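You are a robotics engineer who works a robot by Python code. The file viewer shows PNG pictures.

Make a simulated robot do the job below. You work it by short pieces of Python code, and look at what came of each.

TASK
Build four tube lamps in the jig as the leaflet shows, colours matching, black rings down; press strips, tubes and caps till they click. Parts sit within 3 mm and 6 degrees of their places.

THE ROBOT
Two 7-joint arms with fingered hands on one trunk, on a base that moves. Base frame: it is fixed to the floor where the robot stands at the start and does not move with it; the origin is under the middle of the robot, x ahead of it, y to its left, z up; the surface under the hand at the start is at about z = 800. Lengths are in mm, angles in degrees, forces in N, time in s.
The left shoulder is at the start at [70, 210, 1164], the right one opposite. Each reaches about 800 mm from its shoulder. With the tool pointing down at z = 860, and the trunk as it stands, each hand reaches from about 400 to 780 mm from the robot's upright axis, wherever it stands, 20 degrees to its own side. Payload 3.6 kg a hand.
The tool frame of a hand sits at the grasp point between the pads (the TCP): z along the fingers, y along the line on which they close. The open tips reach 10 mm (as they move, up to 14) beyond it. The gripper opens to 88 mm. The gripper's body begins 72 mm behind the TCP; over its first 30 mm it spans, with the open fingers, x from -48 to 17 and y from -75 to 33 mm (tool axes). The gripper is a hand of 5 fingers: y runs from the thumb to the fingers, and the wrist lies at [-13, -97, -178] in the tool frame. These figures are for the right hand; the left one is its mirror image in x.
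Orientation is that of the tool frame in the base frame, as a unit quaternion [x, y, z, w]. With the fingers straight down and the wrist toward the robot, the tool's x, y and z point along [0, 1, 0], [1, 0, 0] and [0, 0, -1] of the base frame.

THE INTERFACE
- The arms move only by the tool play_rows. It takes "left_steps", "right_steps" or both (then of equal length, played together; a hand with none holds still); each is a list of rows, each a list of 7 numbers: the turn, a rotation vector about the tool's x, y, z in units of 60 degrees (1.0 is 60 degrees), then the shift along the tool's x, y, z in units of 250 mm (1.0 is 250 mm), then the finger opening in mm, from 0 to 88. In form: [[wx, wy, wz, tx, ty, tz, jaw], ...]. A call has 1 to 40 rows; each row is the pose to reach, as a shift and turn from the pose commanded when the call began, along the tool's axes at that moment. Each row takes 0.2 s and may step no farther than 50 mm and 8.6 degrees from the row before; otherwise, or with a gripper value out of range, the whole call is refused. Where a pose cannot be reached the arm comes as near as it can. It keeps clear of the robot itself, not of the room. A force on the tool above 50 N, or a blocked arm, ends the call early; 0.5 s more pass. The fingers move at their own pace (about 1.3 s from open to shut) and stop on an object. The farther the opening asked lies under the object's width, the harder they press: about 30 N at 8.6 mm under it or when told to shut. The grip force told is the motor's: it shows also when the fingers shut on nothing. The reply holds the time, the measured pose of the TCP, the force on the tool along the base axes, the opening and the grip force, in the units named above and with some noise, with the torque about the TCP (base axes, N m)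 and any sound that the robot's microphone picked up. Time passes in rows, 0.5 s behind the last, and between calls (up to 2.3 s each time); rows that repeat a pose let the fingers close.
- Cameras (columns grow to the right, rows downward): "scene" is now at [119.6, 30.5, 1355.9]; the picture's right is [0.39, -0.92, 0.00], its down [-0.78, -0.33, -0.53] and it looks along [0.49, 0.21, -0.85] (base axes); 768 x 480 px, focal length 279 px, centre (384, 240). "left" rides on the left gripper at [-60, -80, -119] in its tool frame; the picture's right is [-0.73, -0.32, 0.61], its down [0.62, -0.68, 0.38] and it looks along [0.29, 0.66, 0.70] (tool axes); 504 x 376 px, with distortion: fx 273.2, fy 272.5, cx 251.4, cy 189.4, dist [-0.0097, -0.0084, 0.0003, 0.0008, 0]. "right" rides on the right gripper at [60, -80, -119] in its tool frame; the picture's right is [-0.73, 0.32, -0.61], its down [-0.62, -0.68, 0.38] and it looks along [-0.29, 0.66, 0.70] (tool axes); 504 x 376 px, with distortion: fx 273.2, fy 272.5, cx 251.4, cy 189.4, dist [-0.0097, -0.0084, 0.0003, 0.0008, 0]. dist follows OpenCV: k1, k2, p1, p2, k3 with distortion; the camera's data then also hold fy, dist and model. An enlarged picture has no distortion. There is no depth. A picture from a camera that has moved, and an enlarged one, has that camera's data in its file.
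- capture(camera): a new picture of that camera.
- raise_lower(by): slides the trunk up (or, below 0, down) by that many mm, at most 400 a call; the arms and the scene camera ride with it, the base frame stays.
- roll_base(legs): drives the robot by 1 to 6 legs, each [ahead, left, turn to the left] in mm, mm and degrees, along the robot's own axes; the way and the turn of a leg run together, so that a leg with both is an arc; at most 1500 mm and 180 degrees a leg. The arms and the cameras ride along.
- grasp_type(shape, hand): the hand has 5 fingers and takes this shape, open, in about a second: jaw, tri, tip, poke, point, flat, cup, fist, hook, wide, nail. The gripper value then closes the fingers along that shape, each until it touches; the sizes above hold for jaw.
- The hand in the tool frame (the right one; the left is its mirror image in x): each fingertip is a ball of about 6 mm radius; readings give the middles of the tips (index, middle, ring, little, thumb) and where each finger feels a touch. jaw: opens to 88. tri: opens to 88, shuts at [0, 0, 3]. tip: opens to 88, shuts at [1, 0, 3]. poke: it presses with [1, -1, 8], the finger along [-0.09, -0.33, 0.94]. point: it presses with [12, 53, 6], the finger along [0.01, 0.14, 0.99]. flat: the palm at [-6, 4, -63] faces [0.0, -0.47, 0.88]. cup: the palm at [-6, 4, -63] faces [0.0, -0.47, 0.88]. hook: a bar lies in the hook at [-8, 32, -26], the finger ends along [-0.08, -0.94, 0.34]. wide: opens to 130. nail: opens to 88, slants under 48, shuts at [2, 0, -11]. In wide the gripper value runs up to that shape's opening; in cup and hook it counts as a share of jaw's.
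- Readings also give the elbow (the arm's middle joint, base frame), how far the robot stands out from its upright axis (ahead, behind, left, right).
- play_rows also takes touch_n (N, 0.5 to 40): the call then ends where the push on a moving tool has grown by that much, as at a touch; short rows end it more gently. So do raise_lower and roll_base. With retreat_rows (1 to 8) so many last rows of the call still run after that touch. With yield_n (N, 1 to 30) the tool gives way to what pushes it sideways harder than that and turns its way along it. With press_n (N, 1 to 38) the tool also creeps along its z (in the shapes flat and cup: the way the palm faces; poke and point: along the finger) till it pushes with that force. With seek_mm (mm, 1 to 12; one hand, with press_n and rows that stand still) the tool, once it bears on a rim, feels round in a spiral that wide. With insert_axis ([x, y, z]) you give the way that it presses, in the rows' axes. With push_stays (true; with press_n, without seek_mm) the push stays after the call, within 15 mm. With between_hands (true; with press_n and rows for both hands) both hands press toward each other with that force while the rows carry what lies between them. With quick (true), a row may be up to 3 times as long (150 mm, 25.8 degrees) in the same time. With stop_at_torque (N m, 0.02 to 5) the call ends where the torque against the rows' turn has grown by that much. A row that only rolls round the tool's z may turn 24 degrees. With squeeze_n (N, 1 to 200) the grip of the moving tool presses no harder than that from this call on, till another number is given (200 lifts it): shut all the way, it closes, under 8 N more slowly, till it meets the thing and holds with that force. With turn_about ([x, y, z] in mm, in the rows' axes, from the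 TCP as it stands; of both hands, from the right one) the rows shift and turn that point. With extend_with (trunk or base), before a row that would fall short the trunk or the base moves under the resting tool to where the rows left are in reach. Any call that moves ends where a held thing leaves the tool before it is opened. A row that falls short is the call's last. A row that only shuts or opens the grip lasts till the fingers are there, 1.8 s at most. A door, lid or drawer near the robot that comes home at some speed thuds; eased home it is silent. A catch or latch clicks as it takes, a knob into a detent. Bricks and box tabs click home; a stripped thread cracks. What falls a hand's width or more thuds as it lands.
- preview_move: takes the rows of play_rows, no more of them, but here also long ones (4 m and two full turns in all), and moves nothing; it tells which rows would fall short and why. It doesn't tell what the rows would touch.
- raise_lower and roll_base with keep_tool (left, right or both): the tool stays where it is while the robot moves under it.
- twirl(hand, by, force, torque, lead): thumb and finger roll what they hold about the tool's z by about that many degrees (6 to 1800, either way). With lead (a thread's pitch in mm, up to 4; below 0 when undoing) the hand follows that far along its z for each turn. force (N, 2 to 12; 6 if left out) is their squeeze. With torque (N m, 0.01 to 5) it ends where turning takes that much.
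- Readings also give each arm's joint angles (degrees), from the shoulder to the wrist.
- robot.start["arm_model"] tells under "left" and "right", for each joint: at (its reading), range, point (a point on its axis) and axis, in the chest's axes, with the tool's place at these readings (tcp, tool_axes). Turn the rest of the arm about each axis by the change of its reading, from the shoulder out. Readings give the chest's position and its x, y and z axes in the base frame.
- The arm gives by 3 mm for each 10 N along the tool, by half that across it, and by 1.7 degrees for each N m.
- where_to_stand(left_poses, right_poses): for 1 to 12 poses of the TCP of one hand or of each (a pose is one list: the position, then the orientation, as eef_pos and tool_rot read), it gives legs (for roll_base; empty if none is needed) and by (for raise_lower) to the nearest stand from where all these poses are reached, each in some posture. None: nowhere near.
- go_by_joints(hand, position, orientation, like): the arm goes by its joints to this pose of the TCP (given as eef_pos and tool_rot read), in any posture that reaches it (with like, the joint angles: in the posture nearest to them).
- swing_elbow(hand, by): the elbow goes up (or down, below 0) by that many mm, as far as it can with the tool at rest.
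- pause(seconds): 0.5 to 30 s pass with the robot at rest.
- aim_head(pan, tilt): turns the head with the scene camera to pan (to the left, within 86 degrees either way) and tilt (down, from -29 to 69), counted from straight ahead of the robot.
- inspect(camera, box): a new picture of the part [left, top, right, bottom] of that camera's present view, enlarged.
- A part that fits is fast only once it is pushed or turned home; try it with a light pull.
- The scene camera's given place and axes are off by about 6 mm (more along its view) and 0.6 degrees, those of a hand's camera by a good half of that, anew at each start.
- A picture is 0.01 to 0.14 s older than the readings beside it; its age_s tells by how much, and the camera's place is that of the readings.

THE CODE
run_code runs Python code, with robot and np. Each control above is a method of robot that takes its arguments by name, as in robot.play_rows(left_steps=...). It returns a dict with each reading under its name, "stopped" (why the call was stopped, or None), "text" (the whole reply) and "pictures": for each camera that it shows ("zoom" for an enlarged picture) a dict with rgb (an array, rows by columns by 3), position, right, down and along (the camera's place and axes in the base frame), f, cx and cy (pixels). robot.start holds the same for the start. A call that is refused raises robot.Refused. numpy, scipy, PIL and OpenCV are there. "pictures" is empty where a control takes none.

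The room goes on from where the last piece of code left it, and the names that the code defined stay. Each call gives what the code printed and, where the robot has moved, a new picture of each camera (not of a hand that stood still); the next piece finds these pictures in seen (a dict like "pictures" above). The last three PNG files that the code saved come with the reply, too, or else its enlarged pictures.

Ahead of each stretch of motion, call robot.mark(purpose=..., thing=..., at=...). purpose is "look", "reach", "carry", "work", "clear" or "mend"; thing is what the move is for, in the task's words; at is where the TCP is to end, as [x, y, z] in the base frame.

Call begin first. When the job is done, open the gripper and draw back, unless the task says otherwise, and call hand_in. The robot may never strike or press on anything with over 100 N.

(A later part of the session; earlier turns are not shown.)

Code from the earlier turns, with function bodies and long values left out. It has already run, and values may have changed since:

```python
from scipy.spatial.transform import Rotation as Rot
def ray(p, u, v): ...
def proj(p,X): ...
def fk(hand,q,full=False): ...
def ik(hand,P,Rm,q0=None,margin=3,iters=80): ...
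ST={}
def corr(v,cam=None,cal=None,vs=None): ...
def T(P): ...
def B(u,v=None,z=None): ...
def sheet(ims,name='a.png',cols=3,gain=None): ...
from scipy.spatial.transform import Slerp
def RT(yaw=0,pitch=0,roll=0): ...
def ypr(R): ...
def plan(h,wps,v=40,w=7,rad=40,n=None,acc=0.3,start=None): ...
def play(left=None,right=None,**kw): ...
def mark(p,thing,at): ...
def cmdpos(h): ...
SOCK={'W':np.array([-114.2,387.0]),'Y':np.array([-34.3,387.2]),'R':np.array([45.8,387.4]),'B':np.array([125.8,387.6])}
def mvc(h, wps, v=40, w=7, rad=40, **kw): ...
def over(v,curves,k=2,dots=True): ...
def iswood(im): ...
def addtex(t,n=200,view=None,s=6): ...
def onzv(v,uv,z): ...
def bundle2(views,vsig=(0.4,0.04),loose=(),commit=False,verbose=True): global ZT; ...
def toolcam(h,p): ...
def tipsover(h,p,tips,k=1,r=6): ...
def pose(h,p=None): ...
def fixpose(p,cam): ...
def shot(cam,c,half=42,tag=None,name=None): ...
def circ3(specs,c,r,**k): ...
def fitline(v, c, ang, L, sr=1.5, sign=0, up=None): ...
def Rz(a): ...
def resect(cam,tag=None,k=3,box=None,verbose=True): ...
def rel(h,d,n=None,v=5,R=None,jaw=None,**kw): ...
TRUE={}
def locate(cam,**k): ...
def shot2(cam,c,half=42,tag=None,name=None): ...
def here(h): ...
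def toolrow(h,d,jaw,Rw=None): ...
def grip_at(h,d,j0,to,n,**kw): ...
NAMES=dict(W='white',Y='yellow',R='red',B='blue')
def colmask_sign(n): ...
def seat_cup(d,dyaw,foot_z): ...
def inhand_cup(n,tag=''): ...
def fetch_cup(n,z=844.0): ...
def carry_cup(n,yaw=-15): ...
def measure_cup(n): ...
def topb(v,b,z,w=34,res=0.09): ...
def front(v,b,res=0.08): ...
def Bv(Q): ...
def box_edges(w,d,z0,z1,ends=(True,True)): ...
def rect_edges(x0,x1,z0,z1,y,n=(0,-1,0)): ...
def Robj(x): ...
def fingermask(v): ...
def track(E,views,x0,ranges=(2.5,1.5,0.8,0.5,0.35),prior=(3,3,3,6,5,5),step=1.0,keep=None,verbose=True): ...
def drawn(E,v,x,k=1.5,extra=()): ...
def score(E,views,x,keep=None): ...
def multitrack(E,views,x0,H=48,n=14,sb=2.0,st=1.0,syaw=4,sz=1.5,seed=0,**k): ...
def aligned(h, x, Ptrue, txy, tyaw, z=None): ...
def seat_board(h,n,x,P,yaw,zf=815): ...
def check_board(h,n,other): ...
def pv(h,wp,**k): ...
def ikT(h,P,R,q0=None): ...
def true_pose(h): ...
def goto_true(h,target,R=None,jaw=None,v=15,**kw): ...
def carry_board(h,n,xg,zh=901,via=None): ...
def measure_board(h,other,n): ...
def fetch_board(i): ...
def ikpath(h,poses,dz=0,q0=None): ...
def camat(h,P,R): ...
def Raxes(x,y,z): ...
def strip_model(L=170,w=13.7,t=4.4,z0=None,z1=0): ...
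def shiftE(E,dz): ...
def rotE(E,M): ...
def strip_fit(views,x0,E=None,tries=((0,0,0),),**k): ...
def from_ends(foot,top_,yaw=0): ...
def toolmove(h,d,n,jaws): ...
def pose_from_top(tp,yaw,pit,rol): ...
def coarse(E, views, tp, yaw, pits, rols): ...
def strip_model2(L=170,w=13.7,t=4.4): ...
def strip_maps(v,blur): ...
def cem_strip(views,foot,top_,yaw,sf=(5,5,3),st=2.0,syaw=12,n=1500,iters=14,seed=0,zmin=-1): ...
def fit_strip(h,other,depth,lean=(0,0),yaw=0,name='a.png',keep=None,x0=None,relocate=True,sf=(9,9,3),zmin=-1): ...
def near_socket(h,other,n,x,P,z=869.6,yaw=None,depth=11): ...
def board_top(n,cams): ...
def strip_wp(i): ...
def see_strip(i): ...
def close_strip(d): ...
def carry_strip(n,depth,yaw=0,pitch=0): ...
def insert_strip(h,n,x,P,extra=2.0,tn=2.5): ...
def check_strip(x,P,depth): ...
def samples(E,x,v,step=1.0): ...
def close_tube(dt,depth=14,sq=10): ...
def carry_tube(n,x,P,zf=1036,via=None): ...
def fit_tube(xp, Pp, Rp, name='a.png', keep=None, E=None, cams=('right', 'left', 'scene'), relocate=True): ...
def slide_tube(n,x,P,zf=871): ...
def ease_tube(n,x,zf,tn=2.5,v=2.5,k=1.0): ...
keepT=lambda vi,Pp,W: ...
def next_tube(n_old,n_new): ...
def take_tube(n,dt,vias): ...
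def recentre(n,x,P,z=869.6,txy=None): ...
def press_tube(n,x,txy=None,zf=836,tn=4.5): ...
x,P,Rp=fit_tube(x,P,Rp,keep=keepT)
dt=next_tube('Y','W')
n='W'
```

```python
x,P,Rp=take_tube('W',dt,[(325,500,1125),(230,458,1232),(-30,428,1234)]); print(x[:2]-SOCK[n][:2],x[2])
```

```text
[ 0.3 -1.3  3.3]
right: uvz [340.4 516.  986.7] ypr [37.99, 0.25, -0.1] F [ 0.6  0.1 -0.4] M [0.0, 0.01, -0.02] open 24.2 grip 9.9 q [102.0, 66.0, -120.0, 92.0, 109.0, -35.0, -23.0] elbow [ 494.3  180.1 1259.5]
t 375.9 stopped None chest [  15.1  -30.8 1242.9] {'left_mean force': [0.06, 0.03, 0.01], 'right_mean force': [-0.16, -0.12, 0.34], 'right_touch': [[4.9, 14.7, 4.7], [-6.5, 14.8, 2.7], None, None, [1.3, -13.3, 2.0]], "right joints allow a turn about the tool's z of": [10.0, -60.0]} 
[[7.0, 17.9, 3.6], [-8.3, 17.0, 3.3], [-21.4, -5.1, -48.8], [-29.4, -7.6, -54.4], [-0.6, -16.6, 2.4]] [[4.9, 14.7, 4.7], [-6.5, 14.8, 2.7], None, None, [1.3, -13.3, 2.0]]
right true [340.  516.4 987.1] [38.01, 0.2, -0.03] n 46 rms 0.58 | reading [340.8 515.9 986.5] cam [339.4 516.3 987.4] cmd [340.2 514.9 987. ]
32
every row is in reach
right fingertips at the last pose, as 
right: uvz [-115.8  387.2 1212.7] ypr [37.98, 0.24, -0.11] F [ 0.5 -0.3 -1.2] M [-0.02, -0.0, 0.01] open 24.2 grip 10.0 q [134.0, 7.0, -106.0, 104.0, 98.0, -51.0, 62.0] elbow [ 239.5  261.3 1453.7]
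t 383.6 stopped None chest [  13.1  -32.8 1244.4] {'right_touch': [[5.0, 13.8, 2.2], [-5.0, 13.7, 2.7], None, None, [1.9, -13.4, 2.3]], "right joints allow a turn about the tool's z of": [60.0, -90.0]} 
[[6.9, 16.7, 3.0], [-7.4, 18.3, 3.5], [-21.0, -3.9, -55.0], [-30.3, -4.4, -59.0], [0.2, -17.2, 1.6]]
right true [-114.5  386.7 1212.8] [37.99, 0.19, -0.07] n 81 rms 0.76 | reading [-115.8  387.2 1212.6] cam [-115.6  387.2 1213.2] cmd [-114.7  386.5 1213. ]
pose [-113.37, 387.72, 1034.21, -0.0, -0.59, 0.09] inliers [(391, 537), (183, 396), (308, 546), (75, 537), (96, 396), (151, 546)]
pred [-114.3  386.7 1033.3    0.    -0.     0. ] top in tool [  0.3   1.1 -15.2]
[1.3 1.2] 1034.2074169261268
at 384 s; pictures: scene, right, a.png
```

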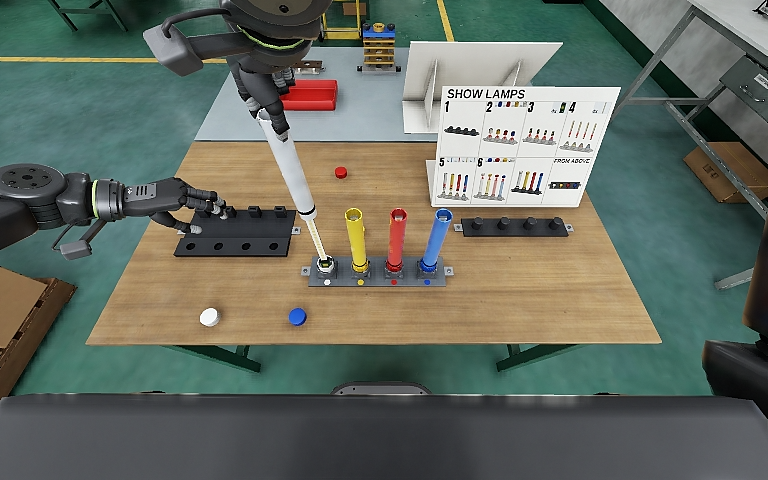

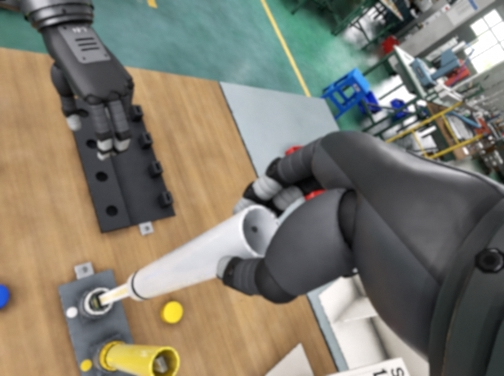

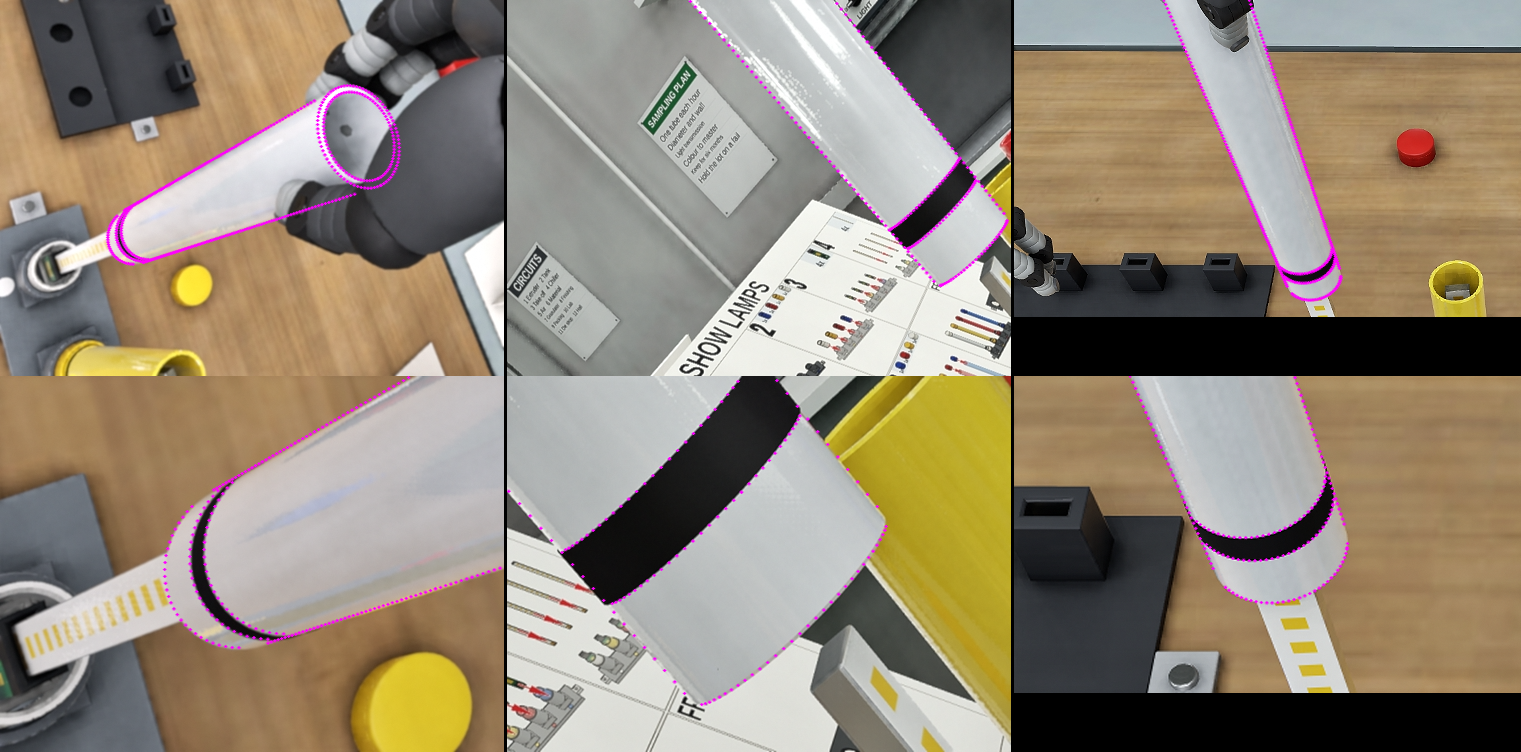

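```python
c=here('right'); d=np.r_[(SOCK[n][:2]-x[:2])*0.4,0]
rows=plan('right',[(c+d-[0,0,4],),(c+d-[0,0,18],),(c+d+[0,0,870.3-x[2]],)],v=[3,6,13],w=1,rad=1,acc=0.2,start=(cmdpos('right'),pose('right')[1]))
play(right=rows)
x,P,Rp=fit_tube(x,P,Rp); print(x[:2]-SOCK[n][:2],x[2],ST['right_fingertips'])
```

```text
right: uvz [-114.8  385.  1048.2] ypr [37.98, 0.24, -0.11] F [-0.3 -0.6 -0.8] M [0.04, 0.0, -0.01] open 24.1 grip 9.4 q [115.0, 2.0, -116.0, 111.0, 64.0, -48.0, 86.0] elbow [ 216.2  319.5 1366. ]
t 388.0 stopped None chest [  12.4  -30.8 1245.2] {'right_touch': [[5.0, 14.3, 3.0], [-5.8, 15.5, 3.2], None, None, [0.3, -14.6, 2.0]], "right joints allow a turn about the tool's z of": [70.0, -30.0]} 
right true [-114.1  385.2 1048.9] [38.0, 0.19, -0.07] n 60 rms 0.75 | reading [-115.1  384.7 1048.6] cam [-114.1  386.1 1047.1] cmd [-115.   386.3 1049. ]
pose [-112.89, 385.6, 870.21, -0.0, -0.51, -0.22] inliers [(403, 537), (246, 544), (400, 546), (119, 537), (154, 544), (210, 546)]
pred [-112.9  386.2  870.3    0.    -0.6    0.1] top in tool [ -0.3   1.3 -15.1]
[ 1.8 -0.9] 870.2118355514768 [[6.9, 16.7, 3.0], [-7.4, 18.3, 3.5], [-21.0, -3.9, -55.0], [-30.3, -4.4, -59.0], [-1.2, -18.5, 1.8]]
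at 388 s; pictures: scene, right, a.png
```

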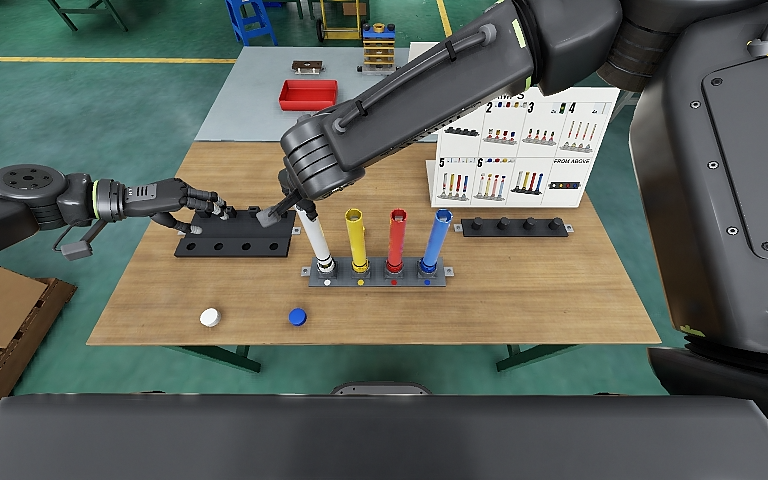

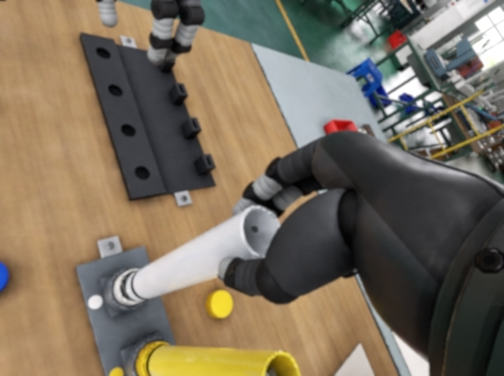

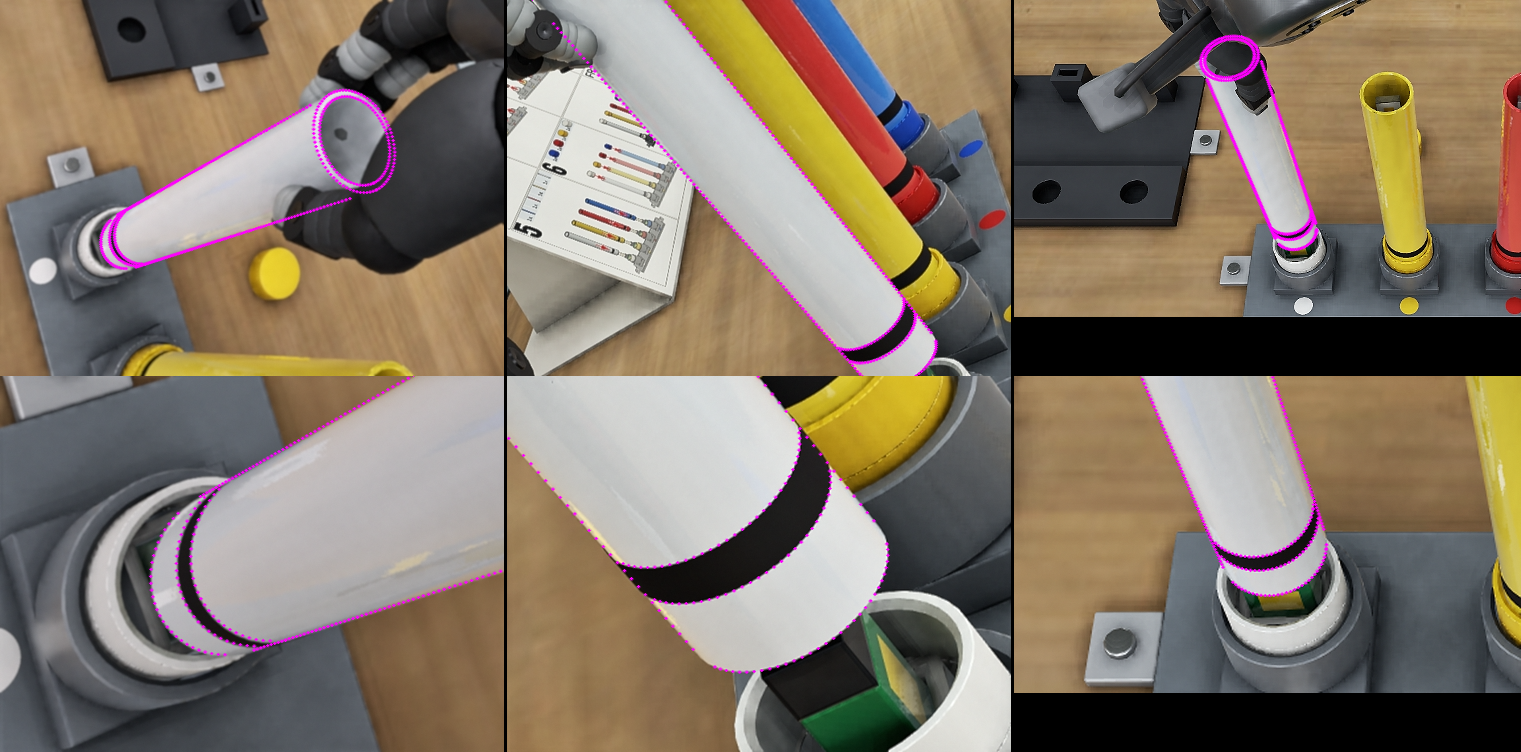

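```python
r=press_tube(n,x)
x,P,Rp=fit_tube(x,P,Rp,keep=keepT); print(x[:2]-SOCK[n][:2],x[2])
```

```text
right: uvz [-116.7  386.6 1018.1] ypr [38.02, 0.22, -0.11] F [0.4 0.  0.7] M [0.0, 0.0, -0.02] open 23.6 grip 9.9 q [109.0, 2.0, -116.0, 110.0, 58.0, -51.0, 87.0] elbow [ 212.9  329.4 1330.6]
t 392.6 stopped stopped in row 20 (right hand): the force on the tool changed by as much as was asked; the commanded pose now lies on the row's line, as far along as the tool got chest [  12.4  -31.9 1244.1] {'right_touch': [[4.9, 14.4, 2.4], [-5.3, 14.3, 2.8], None, None, [0.4, -13.6, 1.9]], "right joints allow a turn about the tool's z of": [70.0, -30.0], 'heard': 'snap', 'stopped in row 20 (right hand)': "the force on the tool changed by as much as was asked; the commanded pose now lies on the row's line, as far along as the tool got"} 
snap [[6.9, 16.7, 3.0], [-7.4, 18.3, 3.5], [-21.0, -3.9, -55.0], [-30.3, -4.4, -59.0], [1.3, -19.0, 2.0]]
right true [-116.1  386.7 1018.5] [37.98, 0.2, -0.06] n 57 rms 0.81 | reading [-117.1  386.2 1018.2] cam [-115.7  387.5 1017.9] cmd [-116.8  387.2 1018.3]
pose [-115.08, 386.74, 839.77, -0.0, -0.6, -0.23] inliers [(344, 486), (268, 492), (312, 492), (58, 486), (100, 492), (157, 492)]
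pred [-115.   387.1  839.9    0.    -0.5   -0.2] top in tool [  0.3   1.3 -15. ]
[-0.4  0.2] 839.7657301210827
at 393 s; pictures: scene, right, a.png
```

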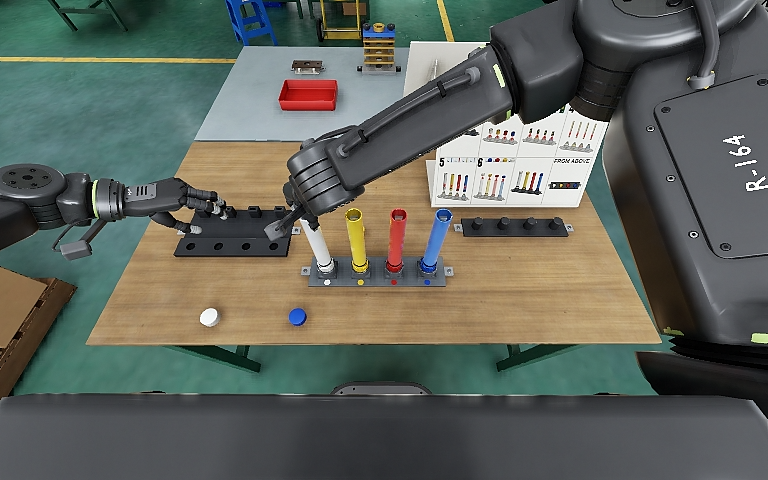

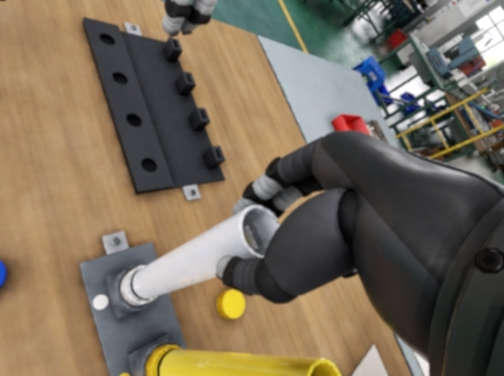

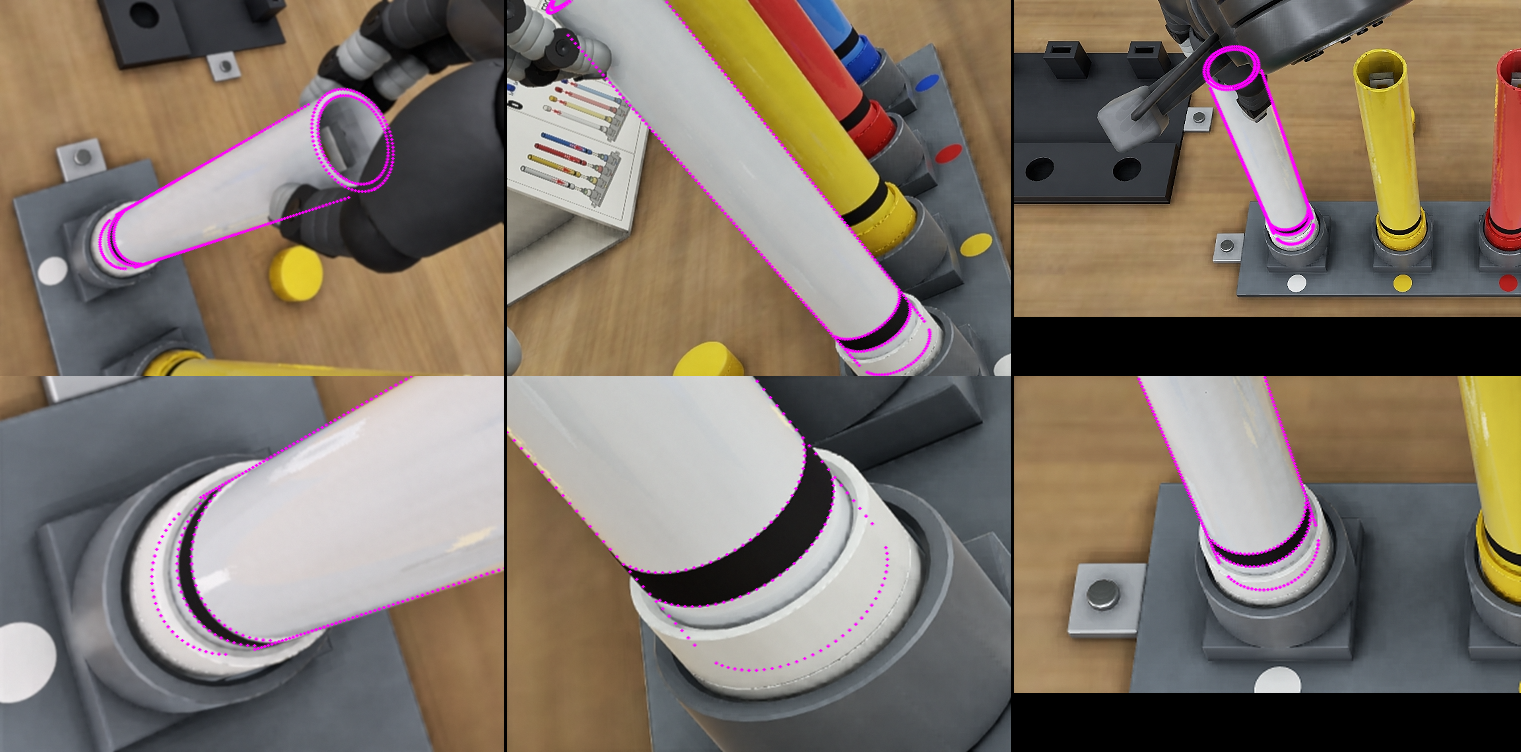

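```python
CAP={'Y':[-48.1,500.7],'R':[-109,715],'W':[-364,271],'B':[-171.5,271]}
ims=[]
for nn,c in CAP.items():
    c=np.r_[c,815.3]
    for cam,hf in (('scene',12),('right',24),('left',24)):
        cp=camat(cam,true_pose(cam),TRUE[cam][1][1]) if cam!='scene' else None
        if cp is not None:
            uv=proj(cp,B(c))[0]; dep=(B(c)-cp['position'])@cp['along']
            if dep<0 or not(0<uv[0]<504 and 0<uv[1]<376): ims.append(np.zeros((10,10,3),np.uint8)); continue
        v=shot2(cam,c,hf); an=np.linspace(0,2*np.pi,60); ims.append(over(v,[np.c_[c[0]+18*np.cos(an),c[1]+18*np.sin(an),0*an+815.3],np.c_[c[0]+18*np.cos(an),c[1]+18*np.sin(an),0*an+800]],k=0.5 if cam=='scene' else 0.66))
sheet(ims,'a.png',cols=3)
```

```text
at 393 s; pictures: a.png
```

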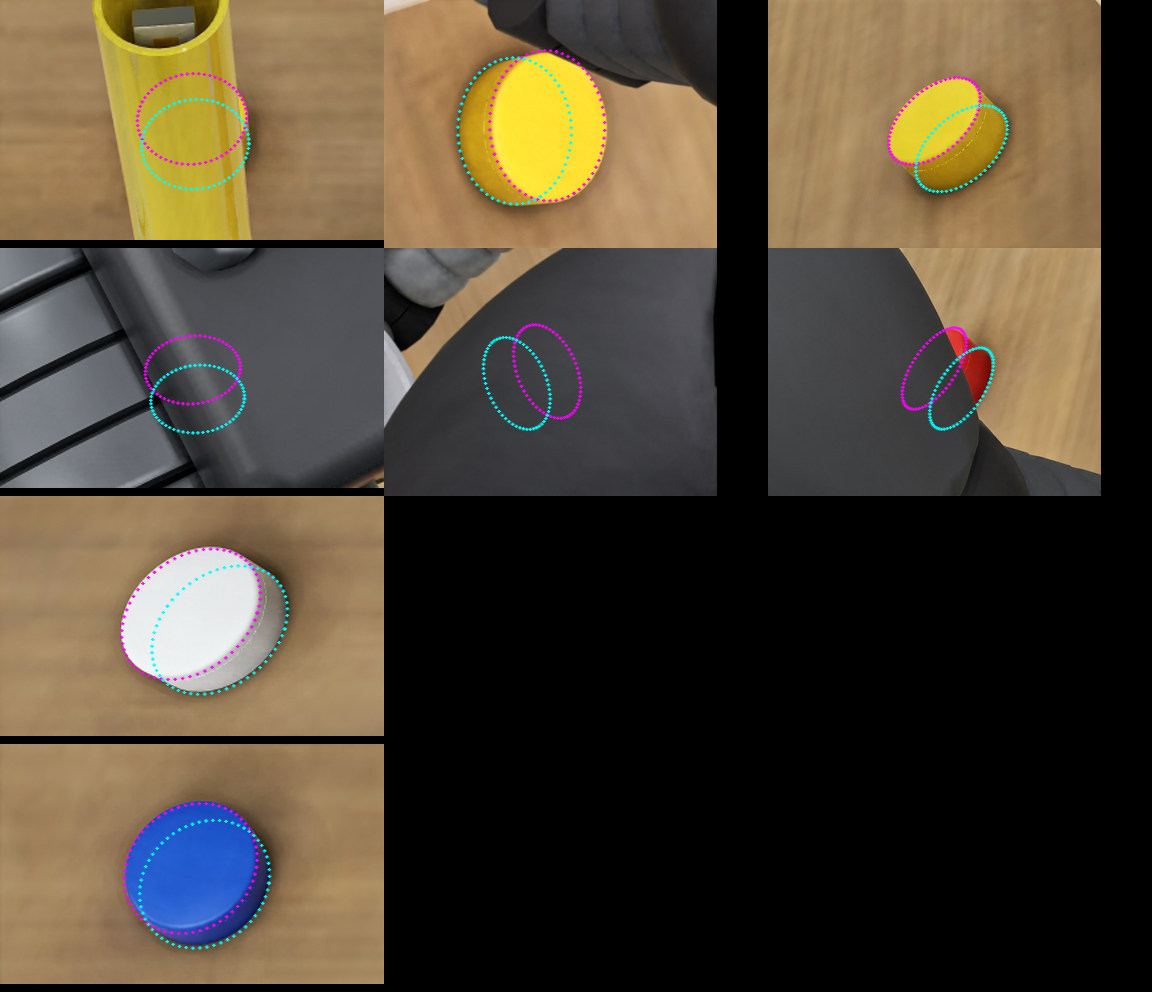

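```python
def segd(a,b,c,d,n=25):
    A=a+(b-a)*np.linspace(0,1,n)[:,None]; u=d-c; t=np.clip((A-c)@u/(u@u),0,1); return np.linalg.norm(A-(c+t[:,None]*u),axis=1).min()
LAMPS=[(np.r_[SOCK[k][:2],800],np.r_[SOCK[k][:2],1030]) for k in 'WYRB']
def clearance(h,q,dz=0):
    Rch=np.array(ST['chest axes']).T; c=np.array(ST['chest position'])+[0,0,dz]; P,R,pts,_=fk(h,q,True)
    w=lambda p:T(c+Rch@p); sg=1 if h=='left' else -1; tl=lambda x,y,z:w(P+R@np.array([sg*x,y,z],float))
    caps={'upper':(w(pts[1]),w(pts[3]),62),'fore':(w(pts[3]),w(pts[5]),48),'wrist':(w(pts[5]),w(pts[6]),46),'palm':(tl(15,-15,-80),tl(13,-80,-150),42),'cam':(tl(-63,-87,-127),tl(-20,-110,-170),26),'thumb':(tl(0,-40,-25),tl(0,-55,-85),20)}
    o={k:min(segd(a,b,*L) for L in LAMPS)-r-18 for k,(a,b,r) in caps.items()}; k=min(o,key=o.get); return k,round(o[k])
def ikp(h,poses,dz=0,q0=None,quiet=False):
    Rch=np.array(ST['chest axes']).T; q=np.array(q0 if q0 is not None else ST[h+'_joint angles'],float); c=np.array(ST['chest position'])+[0,0,dz]
    P0,R0=fk(h,q)
    for P,R in poses:
        P1=Rch.T@(B(np.array(P,float))-c); R1=Rch.T@R; sl=Slerp([0,1],Rot.from_matrix([R0,R1])); cl=[]; j6=[]
        for t in np.linspace(0,1,14)[1:]:
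            q,e,pts=ik(h,P0+(P1-P0)*t,sl(t).as_matrix(),q,iters=40); cl.append(clearance(h,q,dz)); j6.append(abs(q[5]))
        P0,R0=P1,R1
        if not quiet: print('  ',np.round(P),np.round(ypr(R)),q.round(0),'err',round(e,1),'elb',T(c+Rch@pts[3]).round(0),'clr',min(cl,key=lambda a:a[1]),cl[-1],'minJ6',round(min(j6)))
    return q
print(ST['left_joint angles'])
for nn,yaws in (('W',(-20,-45,-65)),('B',(-45,-65,-85)),('Y',(-80,-95,-110)),('R',(-30,-50,-70))):
    for yw in yaws:
        print(nn,yw); c=CAP[nn]
        ikp('left',[([-300,c[1] if nn in 'WB' else 500,1000],RT(yw)),([*c,900],RT(yw)),([*c,811],RT(yw))])
```

```text
[104.5, 89.5, -125.1, 104.1, 153.7, -48.1, -91.8]
W -20
   [-300  271 1000] [-20.  -0.   0.] [ 100.  115. -115.  141.   75.  -47.    8.] err 25.3 elb [-486.  -60. 1215.] clr ('palm', 175) ('palm', 191) minJ6 34
   [-364  271  900] [-20.  -0.   0.] [ 109.  120. -139.  130.   63.  -36.   -3.] err 0.2 elb [-471.  -84. 1177.] clr ('palm', 193) ('palm', 236) minJ6 36
   [-364  271  811] [-20.  -0.   0.] [  86.   94. -144.  117.  -11.  -13.   81.] err 0.1 elb [-503.   33. 1221.] clr ('palm', 236) ('palm', 236) minJ6 12
W -45
   [-300  271 1000] [-45.  -0.   0.] [  94.  113. -109.  140.   91.  -46.  -23.] err 0.0 elb [-489.  -54. 1228.] clr ('palm', 174) ('palm', 182) minJ6 43
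   [-364  271  900] [-45.  -0.   0.] [  93.  109. -126.  121.  101.  -32.  -49.] err 0.0 elb [-494.  -37. 1224.] clr ('palm', 185) ('palm', 234) minJ6 32
   [-364  271  811] [-45.  -0.   0.] [  90.   93. -144.  109.  134.  -11.  -81.] err 0.1 elb [-503.   43. 1221.] clr ('palm', 234) ('palm', 234) minJ6 11
W -65
   [-300  271 1000] [-65.  -0.   0.] [ 100.  109. -112.  133.  106.  -55.  -49.] err 0.0 elb [-495.  -29. 1221.] clr ('palm', 173) ('palm', 177) minJ6 48
   [-364  271  900] [-65.  -0.   0.] [  98.  104. -129.  115.  114.  -45.  -75.] err 0.0 elb [-498.  -12. 1218.] clr ('palm', 180) ('palm', 230) minJ6 45
   [-364  271  811] [-65.  -0.   0.] [  91.   88. -144.  103.  143.  -25. -103.] err 0.0 elb [-501.   69. 1221.] clr ('palm', 230) ('palm', 230) minJ6 25
B -45
   [-300  271 1000] [-45.  -0.   0.] [  94.  113. -109.  140.   91.  -46.  -23.] err 0.0 elb [-489.  -54. 1228.] clr ('palm', 174) ('palm', 182) minJ6 43
   [-172.  271.  900.] [-45.  -0.   0.] [  79.   79. -125.  141.   23.  -34.   46.] err 6.8 elb [-491.  119. 1212.] clr ('palm', 77) ('palm', 77) minJ6 31
   [-172.  271.  811.] [-45.  -0.   0.] [  61.   69. -121.  128.   -1.  -31.   64.] err 0.1 elb [-472.  149. 1168.] clr ('palm', 78) ('palm', 79) minJ6 31
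B -65
   [-300  271 1000] [-65.  -0.   0.] [ 100.  109. -112.  133.  106.  -55.  -49.] err 0.0 elb [-495.  -29. 1221.] clr ('palm', 173) ('palm', 177) minJ6 48
   [-172.  271.  900.] [-65.  -0.   0.] [  86.   79. -127.  137.   53.  -27.    5.] err 0.0 elb [-491.  122. 1220.] clr ('palm', 73) ('palm', 73) minJ6 27
   [-172.  271.  811.] [-65.  -0.   0.] [  66.   69. -122.  124.   31.  -18.   20.] err 0.2 elb [-472.  155. 1176.] clr ('palm', 73) ('palm', 73) minJ6 18
B -85
   [-300  271 1000] [-85.  -0.   0.] [ 104.  102. -116.  127.  115.  -65.  -68.] err 0.0 elb [-501.    5. 1222.] clr ('palm', 170) ('palm', 171) minJ6 49
   [-172.  271.  900.] [-85.  -0.   0.] [  91.   74. -130.  131.   88.  -29.  -40.] err 0.0 elb [-484.  144. 1228.] clr ('palm', 65) ('palm', 65) minJ6 29
   [-172.  271.  811.] [-85.  -0.   0.] [  79.   64. -133.  118.   85.  -15.  -42.] err 0.1 elb [-459.  188. 1194.] clr ('palm', 65) ('palm', 65) minJ6 15
Y -80
   [-300  500 1000] [-80.  -0.   0.] [ 105.   57. -126.   77.  144.  -59.  -83.] err 0.0 elb [-440.  223. 1275.] clr ('palm', 173) ('palm', 184) minJ6 48
   [-48. 501. 900.] [-80.  -0.   0.] [  94.   27. -129.   82.  141.  -27.  -62.] err 0.0 elb [-312.  323. 1245.] clr ('cam', -6) ('cam', -6) minJ6 27
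   [-48. 501. 811.] [-80.  -0.   0.] [  79.   23. -124.   68.  142.  -26.  -72.] err 0.1 elb [-293.  321. 1172.] clr ('cam', -6) ('cam', -6) minJ6 26
Y -95
   [-300  500 1000] [-95.  -0.   0.] [ 102.   52. -125.   68.  147.  -70.  -98.] err 0.0 elb [-422.  245. 1271.] clr ('palm', 173) ('palm', 183) minJ6 49
   [-48. 501. 900.] [-95.  -0.   0.] [  90.   25. -124.   73.  146.  -41.  -80.] err 0.0 elb [-300.  327. 1230.] clr ('cam', 20) ('cam', 20) minJ6 41
   [-48. 501. 811.] [-95.  -0.   0.] [  77.   20. -121.   59.  147.  -41.  -90.] err 0.1 elb [-273.  324. 1161.] clr ('cam', 20) ('cam', 20) minJ6 40
Y -110
   [-300  500 1000] [-110.   -0.    0.] [ 106.   43. -140.   60.  159.  -78. -117.] err 0.3 elb [-387.  274. 1289.] clr ('palm', 173) ('palm', 180) minJ6 50
   [-48. 501. 900.] [-110.   -0.    0.] [  93.   17. -133.   64.  161.  -52. -101.] err 0.0 elb [-264.  338. 1238.] clr ('cam', 48) ('cam', 48) minJ6 52
   [-48. 501. 811.] [-110.   -0.    0.] [  78.   12. -131.   47.  161.  -53. -109.] err 0.2 elb [-234.  332. 1163.] clr ('fore', 32) ('fore', 32) minJ6 52
R -30
   [-300  500 1000] [-30.  -0.   0.] [ 117.   67. -136.  101.   97.  -30.   -0.] err 0.0 elb [-468.  174. 1288.] clr ('cam', 156) ('cam', 156) minJ6 30
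   [-109  715  900] [-30.  -0.   0.] [  75.    9. -101.   22.  114.  -36.  -26.] err 27.3 elb [-172.  331. 1153.] clr ('fore', 68) ('fore', 68) minJ6 23
   [-109  715  811] [-30.  -0.   0.] [ 62.   8. -85.  22.  98. -29. -28.] err 71.0 elb [-168.  311. 1106.] clr ('fore', 16) ('fore', 16) minJ6 29
R -50
   [-300  500 1000] [-50.  -0.   0.] [ 112.   65. -132.   93.  126.  -37.  -44.] err 0.0 elb [-462.  186. 1283.] clr ('palm', 173) ('palm', 182) minJ6 37
   [-109  715  900] [-50.  -0.   0.] [ 73.   3. -97.   5. 132. -50. -64.] err 47.3 elb [-217.  333. 1158.] clr ('fore', 56) ('fore', 56) minJ6 33
   [-109  715  811] [-50.  -0.   0.] [ 63.   1. -66.   5. 103. -43. -69.] err 89.9 elb [-206.  310. 1100.] clr ('fore', 4) ('fore', 4) minJ6 43
R -70
   [-300  500 1000] [-70.  -0.   0.] [ 107.   60. -128.   82.  140.  -51.  -73.] err 0.0 elb [-449.  209. 1277.] clr ('palm', 173) ('palm', 184) minJ6 47
   [-109  715  900] [-70.  -0.   0.] [  75.    4. -106.    5.  148.  -60.  -84.] err 68.3 elb [-222.  334. 1167.] clr ('fore', 65) ('fore', 65) minJ6 49
   [-109  715  811] [-70.  -0.   0.] [ 64.   2. -74.   5. 116. -54. -88.] err 106.1 elb [-215.  313. 1108.] clr ('fore', 16) ('fore', 16) minJ6 54
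at 393 s; pictures: none, as the robot has not moved
```

```python
print(ST['stands out'],ST['robot x, y, heading'],ST['trunk travel left (down, up)'],T(np.r_[ST['robot x, y, heading'][:2],0]))
p=corr(fixpose(robot.capture(camera='scene')['pictures']['scene'],'scene'))
print('cam',T(p['position']))
for uv,z in (((87,345),800),((660,343),800),((194,141),800),((370,381),300),((370,381),200),((260,368),0),((497,368),0)):
    o,d=ray(p,*uv); X=o+d*(z-o[2])/d[2]; print(uv,T(X))
for yw in (-30,-60):
    q=Rot.from_matrix(RT(yw)).as_quat()
    r=robot.where_to_stand(left_poses=[[*map(float,B(-109,715,811)),*map(float,q)],[*map(float,B(-109,715,900)),*map(float,q)]]); print(r['text'][:400])
v=robot.inspect(camera='scene',box=[150,300,610,440])['pictures']['zoom']; sheet([v['rgb']],'a.png',cols=1,gain=0.6)
```

```text
[467.0, 267.0, 578.0, 273.0] [-27.2, -27.6, 23.1] [-780.0, 160.0] [ 14.5 -35.9   0. ]
cam [  13.6   91.1 1428.5]
(87, 345) [-611.7  215.4  800. ]
(660, 343) [622.  215.2 800. ]
(194, 141) [-614.   868.5  800. ]
(370, 381) [-25.3 186.1 300. ]
(370, 381) [-28.8 194.5 200. ]
(260, 368) [-550.8  268.1    0. ]
(497, 368) [561.3 263.3   0. ]
legs: [[150.0, 0.0, 0.0]]
by: -100.0
legs: [[225.0, 0.0, 0.0]]
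by: 0.0
at 393 s; pictures: scene, a.png
```

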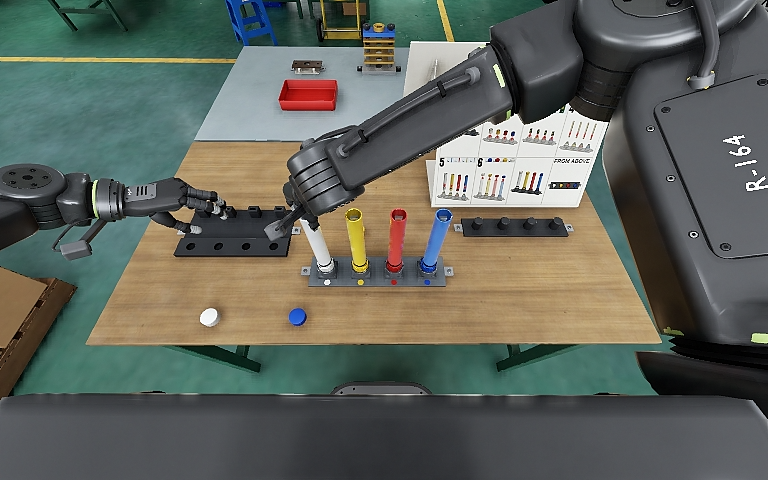

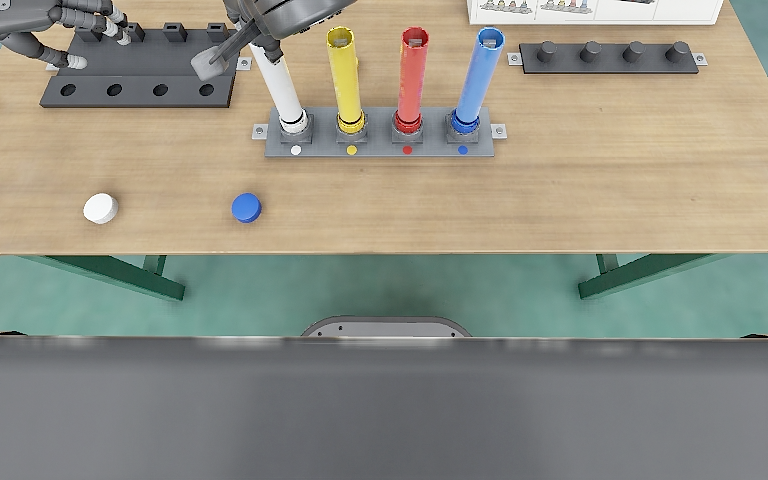

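```python
qs=ST['left_joint angles']
for yw in (-55,-70):
    print('W',yw); c=CAP['W']; s=SOCK['W'][:2]
    q=ikp('left',[([*c,880],RT(yw)),([*c,811],RT(yw)),([*c,880],RT(yw)),([-230,340,1075],RT(yw)),([*s,1070],RT(yw)),([*s,1040],RT(yw))])
for yw in (-55,-70,-85):
    print('B',yw); c=CAP['B']; s=SOCK['B'][:2]
    q2=ikp('left',[([-115,386,1075],RT(-65)),([-185,300,1060],RT(yw)),([*c,900],RT(yw)),([*c,811],RT(yw)),([*c,900],RT(yw)),([-120,290,1080],RT(yw)),([*s,1075],RT(-55)),([*s,1040],RT(-55))],q0=q)
for yw in (-100,-108):
    print('Y',yw); c=CAP['Y']; s=SOCK['Y'][:2]
    q3=ikp('left',[([125,386,1075],RT(-55)),([-48,510,1075],RT(yw)),([*c,900],RT(yw)),([*c,811],RT(yw)),([*c,1075],RT(yw)),([*s,1075],RT(-65)),([*s,1040],RT(-65))],q0=q2)
print('right obs'); ikp('right',[([-116,387,1070],RT(38)),([230,390,1070],RT(55,12)),([300,390,1012],RT(68,28))])
cam=camat('right',np.array([300,390,1012.]),RT(68,28)); print(T(cam['position']),[np.round(proj(cam,B(np.r_[SOCK[k][:2],1045]))[0]).tolist() for k in 'WYRB'],proj(cam,B(15,100,800)))
```

```text
minJ6 18
   [-364  271  880] [-55.  -0.   0.] [  89.  103. -127.  116.  114.  -32.  -68.] err 0.1 elb [-500.   -8. 1227.] clr ('palm', 232) ('palm', 233) minJ6 19
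   [-230  340 1075] [-55.  -0.   0.] [100.  90. -98. 135.  99. -55. -12.] err 0.0 elb [-502.   68. 1245.] clr ('palm', 129) ('palm', 130) minJ6 34
   [-115.  387. 1070.] [-55.  -0.   0.] [ 99.  64. -99. 130.  83. -50.  15.] err 0.2 elb [-457.  199. 1264.] clr ('thumb', 38) ('thumb', 38) minJ6 50
   [-115.  387. 1040.] [-55.  -0.   0.] [  95.   64. -102.  130.   78.  -47.   16.] err 0.0 elb [-456.  202. 1253.] clr ('thumb', 15) ('thumb', 15) minJ6 47
W -70
   [-364  271  880] [-70.  -0.   0.] [  94.  100. -130.  111.  120.  -42.  -84.] err 0.0 elb [-502.   12. 1223.] clr ('palm', 180) ('palm', 229) minJ6 42
   [-364  271  811] [-70.  -0.   0.] [  89.   87. -142.  101.  143.  -29. -106.] err 0.3 elb [-500.   76. 1221.] clr ('palm', 229) ('palm', 229) minJ6 29
   [-364  271  880] [-70.  -0.   0.] [  95.  100. -131.  111.  120.  -43.  -84.] err 0.1 elb [-502.   11. 1222.] clr ('palm', 229) ('palm', 229) minJ6 30
   [-230  340 1075] [-70.  -0.   0.] [ 108.   87. -107.  129.  111.  -58.  -33.] err 0.0 elb [-500.   84. 1250.] clr ('palm', 127) ('palm', 127) minJ6 44
   [-115.  387. 1070.] [-70.  -0.   0.] [ 106.   62. -108.  125.  101.  -46.  -11.] err 0.2 elb [-452.  204. 1282.] clr ('thumb', 38) ('thumb', 38) minJ6 46
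   [-115.  387. 1040.] [-70.  -0.   0.] [ 103.   62. -110.  125.   96.  -43.  -11.] err 0.0 elb [-451.  208. 1271.] clr ('thumb', 15) ('thumb', 15) minJ6 43
B -55
   [-115  386 1075] [-65.  -0.   0.] [ 107.   63. -108.  127.   96.  -46.   -2.] err 0.0 elb [-454.  200. 1285.] clr ('thumb', 17) ('thumb', 43) minJ6 43
   [-185  300 1060] [-55.  -0.   0.] [ 112.   87. -114.  141.   94.  -52.   -3.] err 17.2 elb [-500.   85. 1250.] clr ('thumb', 46) ('palm', 100) minJ6 46
   [-172.  271.  900.] [-55.  -0.   0.] [  80.   80. -123.  140.   36.  -31.   27.] err 0.0 elb [-492.  115. 1215.] clr ('palm', 64) ('palm', 76) minJ6 31
   [-172.  271.  811.] [-55.  -0.   0.] [  61.   70. -119.  126.   12.  -23.   44.] err 0.2 elb [-474.  147. 1170.] clr ('palm', 76) ('palm', 76) minJ6 23
   [-172.  271.  900.] [-55.  -0.   0.] [  81.   80. -124.  140.   35.  -31.   28.] err 0.2 elb [-492.  116. 1215.] clr ('palm', 76) ('palm', 76) minJ6 24
   [-120  290 1080] [-55.  -0.   0.] [ 116.   69. -113.  141.   93.  -50.   15.] err 32.9 elb [-472.  164. 1291.] clr ('palm', 40) ('palm', 87) minJ6 32
   [ 125.  386. 1075.] [-55.  -0.   0.] [ 107.   15. -105.  112.   71.  -48.   54.] err 0.0 elb [-245.  331. 1324.] clr ('thumb', 43) ('thumb', 43) minJ6 47
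   [ 125.  386. 1040.] [-55.  -0.   0.] [ 103.   14. -107.  112.   65.  -47.   57.] err 0.0 elb [-241.  336. 1303.] clr ('thumb', 15) ('thumb', 15) minJ6 47
B -70
   [-115  386 1075] [-65.  -0.   0.] [ 107.   63. -108.  127.   96.  -46.   -2.] err 0.0 elb [-454.  200. 1285.] clr ('thumb', 17) ('thumb', 43) minJ6 43
   [-185  300 1060] [-70.  -0.   0.] [ 108.   87. -110.  141.  101.  -53.  -20.] err 0.2 elb [-500.   85. 1248.] clr ('thumb', 46) ('palm', 102) minJ6 46
   [-172.  271.  900.] [-70.  -0.   0.] [  86.   78. -127.  136.   63.  -27.   -7.] err 0.0 elb [-490.  125. 1221.] clr ('palm', 66) ('palm', 71) minJ6 27
   [-172.  271.  811.] [-70.  -0.   0.] [  69.   68. -123.  122.   44.  -16.    5.] err 0.2 elb [-470.  160. 1179.] clr ('palm', 71) ('palm', 71) minJ6 16
   [-172.  271.  900.] [-70.  -0.   0.] [  87.   78. -128.  136.   63.  -27.   -7.] err 0.2 elb [-490.  126. 1221.] clr ('palm', 71) ('palm', 71) minJ6 17
   [-120  290 1080] [-70.  -0.   0.] [ 115.   71. -114.  141.  101.  -48.   -5.] err 15.7 elb [-476.  157. 1287.] clr ('palm', 48) ('palm', 91) minJ6 29
   [ 125.  386. 1075.] [-55.  -0.   0.] [ 108.   15. -106.  112.   72.  -47.   54.] err 0.0 elb [-243.  329. 1332.] clr ('thumb', 42) ('thumb', 43) minJ6 42
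   [ 125.  386. 1040.] [-55.  -0.   0.] [ 104.   14. -109.  112.   65.  -46.   58.] err 0.0 elb [-239.  335. 1310.] clr ('thumb', 15) ('thumb', 15) minJ6 46
B -85
   [-115  386 1075] [-65.  -0.   0.] [ 107.   63. -108.  127.   96.  -46.   -2.] err 0.0 elb [-454.  200. 1285.] clr ('thumb', 17) ('thumb', 43) minJ6 43
   [-185  300 1060] [-85.  -0.   0.] [ 106.   83. -108.  135.  112.  -57.  -40.] err 0.2 elb [-496.  104. 1253.] clr ('thumb', 46) ('palm', 98) minJ6 47
   [-172.  271.  900.] [-85.  -0.   0.] [  86.   75. -124.  131.   87.  -31.  -40.] err 0.0 elb [-485.  139. 1220.] clr ('palm', 60) ('palm', 65) minJ6 31
   [-172.  271.  811.] [-85.  -0.   0.] [  74.   65. -127.  118.   84.  -17.  -43.] err 0.1 elb [-463.  179. 1186.] clr ('palm', 65) ('palm', 65) minJ6 17
   [-172.  271.  900.] [-85.  -0.   0.] [  86.   75. -124.  131.   87.  -31.  -40.] err 0.1 elb [-485.  139. 1221.] clr ('palm', 65) ('palm', 65) minJ6 18
   [-120  290 1080] [-85.  -0.   0.] [ 108.   72. -107.  140.  107.  -51.  -22.] err 0.0 elb [-477.  159. 1275.] clr ('palm', 50) ('thumb', 95) minJ6 33
   [ 125.  386. 1075.] [-55.  -0.   0.] [ 105.   15. -104.  112.   71.  -50.   53.] err 0.0 elb [-247.  332. 1318.] clr ('thumb', 41) ('thumb', 43) minJ6 43
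   [ 125.  386. 1040.] [-55.  -0.   0.] [ 102.   15. -106.  112.   64.  -48.   56.] err 0.0 elb [-243.  337. 1297.] clr ('thumb', 15) ('thumb', 15) minJ6 48
Y -100
   [ 125  386 1075] [-55.  -0.   0.] [ 105.   15. -104.  112.   71.  -50.   53.] err 0.0 elb [-247.  332. 1318.] clr ('thumb', 17) ('thumb', 43) minJ6 48
   [ -48  510 1075] [-100.   -0.    0.] [ 91.  32. -91.  77. 123. -70. -60.] err 0.0 elb [-329.  315. 1251.] clr ('thumb', 33) ('thumb', 113) minJ6 43
   [-48. 501. 900.] [-100.   -0.    0.] [ 74.  29. -95.  70. 118. -57. -72.] err 0.2 elb [-315.  310. 1165.] clr ('cam', 29) ('cam', 29) minJ6 57
   [-48. 501. 811.] [-100.   -0.    0.] [ 65.  22. -94.  55. 119. -54. -84.] err 0.1 elb [-279.  305. 1115.] clr ('cam', 30) ('cam', 30) minJ6 54
   [ -48.  501. 1075.] [-100.   -0.    0.] [ 92.  33. -91.  80. 122. -69. -59.] err 0.0 elb [-336.  311. 1251.] clr ('cam', 30) ('thumb', 105) minJ6 54
   [ -35.  386. 1075.] [-65.  -0.   0.] [ 104.   48. -105.  125.   86.  -45.   16.] err 0.0 elb [-402.  261. 1293.] clr ('thumb', 42) ('thumb', 43) minJ6 45
   [ -35.  386. 1040.] [-65.  -0.   0.] [ 100.   47. -107.  125.   79.  -42.   18.] err 0.0 elb [-400.  266. 1277.] clr ('thumb', 15) ('thumb', 15) minJ6 42
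Y -108
   [ 125  386 1075] [-55.  -0.   0.] [ 105.   15. -104.  112.   71.  -50.   53.] err 0.0 elb [-247.  332. 1318.] clr ('thumb', 17) ('thumb', 43) minJ6 48
   [ -48  510 1075] [-108.   -0.    0.] [ 91.  29. -90.  72. 124. -76. -69.] err 0.0 elb [-316.  321. 1248.] clr ('thumb', 33) ('thumb', 117) minJ6 43
   [-48. 501. 900.] [-108.   -0.    0.] [ 74.  26. -94.  65. 119. -63. -81.] err 0.2 elb [-301.  315. 1162.] clr ('cam', 44) ('cam', 44) minJ6 63
   [-48. 501. 811.] [-108.   -0.    0.] [ 65.  18. -94.  49. 120. -61. -93.] err 0.2 elb [-261.  309. 1114.] clr ('fore', 28) ('fore', 28) minJ6 61
   [ -48.  501. 1075.] [-108.   -0.    0.] [ 91.  30. -90.  75. 124. -75. -67.] err 0.0 elb [-324.  318. 1249.] clr ('fore', 36) ('thumb', 109) minJ6 61
   [ -35.  386. 1075.] [-65.  -0.   0.] [ 104.   48. -104.  125.   86.  -46.   16.] err 0.0 elb [-402.  261. 1293.] clr ('thumb', 42) ('thumb', 43) minJ6 45
   [ -35.  386. 1040.] [-65.  -0.   0.] [ 100.   47. -107.  125.   79.  -43.   18.] err 0.0 elb [-400.  266. 1276.] clr ('thumb', 15) ('thumb', 15) minJ6 43
right obs
   [-116  387 1070] [38. -0.  0.] [ 115.    4. -111.  109.   68.  -51.   80.] err 0.0 elb [ 223.  318. 1363.] clr ('thumb', 7) ('thumb', 38) minJ6 51
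   [ 230  390 1070] [55. 12.  0.] [ 135.   79. -143.  128.  107.  -31.  -21.] err 0.0 elb [ 524.  100. 1281.] clr ('thumb', 27) ('thumb', 116) minJ6 21
   [ 300  390 1012] [68. 28.  0.] [ 106.   86. -129.  107.  161.  -43.  -97.] err 0.2 elb [ 530.   78. 1238.] clr ('thumb', 119) ('palm', 172) minJ6 31
[ 394.8  287.  1079.5] [[194.0, 34.0], [200.0, 46.0], [209.0, 62.0], [221.0, 84.0]] [[-155.    62.1]]
at 393 s; pictures: none, as the robot has not moved
```

```python
c=here('right'); mark('clear','white tube',[300,390,1012])
play(right=[toolrow('right',[0,0,0],36),toolrow('right',[0,0,0],48),toolrow('right',[0,0,1],48)])
n='W'; YC=-70; g=np.r_[CAP[n],814.5]
wr=[([c[0],c[1],1072],None,48),([210,390,1072],RT(52,10),50),([300,390,1012],RT(68,28),50)]
wl=[([-358,282,900],RT(YC,4),56),([*g[:2],850],RT(YC),56),(g,)]
kl=dict(v=[22,16,8],w=4,rad=[40,12],acc=0.2,start=(cmdpos('left'),pose('left')[1])); kr=dict(v=[12,40,26],w=5,rad=[14,40],acc=0.2,start=(cmdpos('right'),pose('right')[1]))
N=max(len(plan('left',wl,**kl)),len(plan('right',wr,**kr))); L=plan('left',wl,n=N,**kl); Rr=plan('right',wr,n=N,**kr); print(N)
t=robot.preview_move(left_steps=L,right_steps=Rr)['text']; print(t[:300])
assert t.startswith('every')
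mark('reach','white cap',g); play(left=L,right=Rr)
locate('left'); locate('right')
a=shot2('left',np.r_[CAP[n],808],45); s=shot2('scene',np.r_[CAP[n],808],12)
EC={'r':18.0,'circ':[(0.3,17.9,'front'),(15.3,17.7,'all')],'sil':[(1,13.5)],'ss':0.7}
x=np.r_[CAP[n],800,0,0,0]
sheet([drawn(EC,a,x),drawn(EC,s,x,k=1)],cols=2); print(ST['left_fingertips'])
```

```text
right: uvz [-115.7  387.2 1019. ] ypr [37.98, 0.22, -0.1] F [-0.2 -0.4 -0.8] M [-0.02, -0.05, 0.01] open 47.6 grip 0.1 q [109.0, 2.0, -115.0, 110.0, 58.0, -51.0, 87.0] elbow [ 215.5  328.2 1334.4]
t 394.8 stopped None chest [  12.3  -31.9 1244.2] {"right joints allow a turn about the tool's z of": [70.0, -30.0]} 
22
every row is in reach
left fingertips at the last pose, as now bent (base frame): [[119.0, 415.0, 811.0], [130.0, 426.0, 811.0], [114.0, 461.0, 861.0], [120.0, 468.0, 867.0], [82.0, 465.0, 812.0]]
right fingertips at the last pose, as now bent (base frame): [[468.0, -92.0, 1025.0], [483.0, -91.0, 10
left: uvz [-363.7  271.   813.7] ypr [-69.94, 0.16, -0.19] F [-0.8 -0.4  0. ] M [0.02, -0.01, 0.01] open 55.9 grip 0.1 q [80.0, 88.0, -132.0, 102.0, 140.0, -30.0, -104.0] elbow [-501.2   72.  1221.8]
right: uvz [ 300.4  390.3 1012.6] ypr [67.85, 27.82, -0.23] F [0.2 0.  0.5] M [0.03, 0.01, -0.02] open 49.6 grip 0.1 q [100.0, 87.0, -123.0, 108.0, 160.0, -42.0, -96.0] elbow [ 532.2   75.3 1238.9]
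t 400.7 stopped None chest [  13.9  -33.2 1245.3] {"left joints allow a turn about the tool's z of": [170.0, -30.0], "right joints allow a turn about the tool's z of": [30.0, -110.0]} 
left true [-363.9  270.8  814.7] [-70.02, 0.05, -0.21] n 16 rms 0.72 | reading [-364.2  270.9  813.5] cam [-362.3  271.4  814.4] cmd [-364.7  270.8  814.7]
right true [ 300.   390.8 1013.2] [67.84, 27.85, -0.2] n 86 rms 0.72 | reading [ 300.5  390.2 1012.9] cam [ 300.1  390.4 1011.6] cmd [ 299.8  390.  1013.3]
[[-6.7, 34.1, 3.6], [7.0, 34.0, 2.9], [20.7, -5.6, -46.2], [29.8, -6.9, -52.2], [0.2, -33.3, 2.3]]
at 401 s; pictures: scene, right, left, a.png
```

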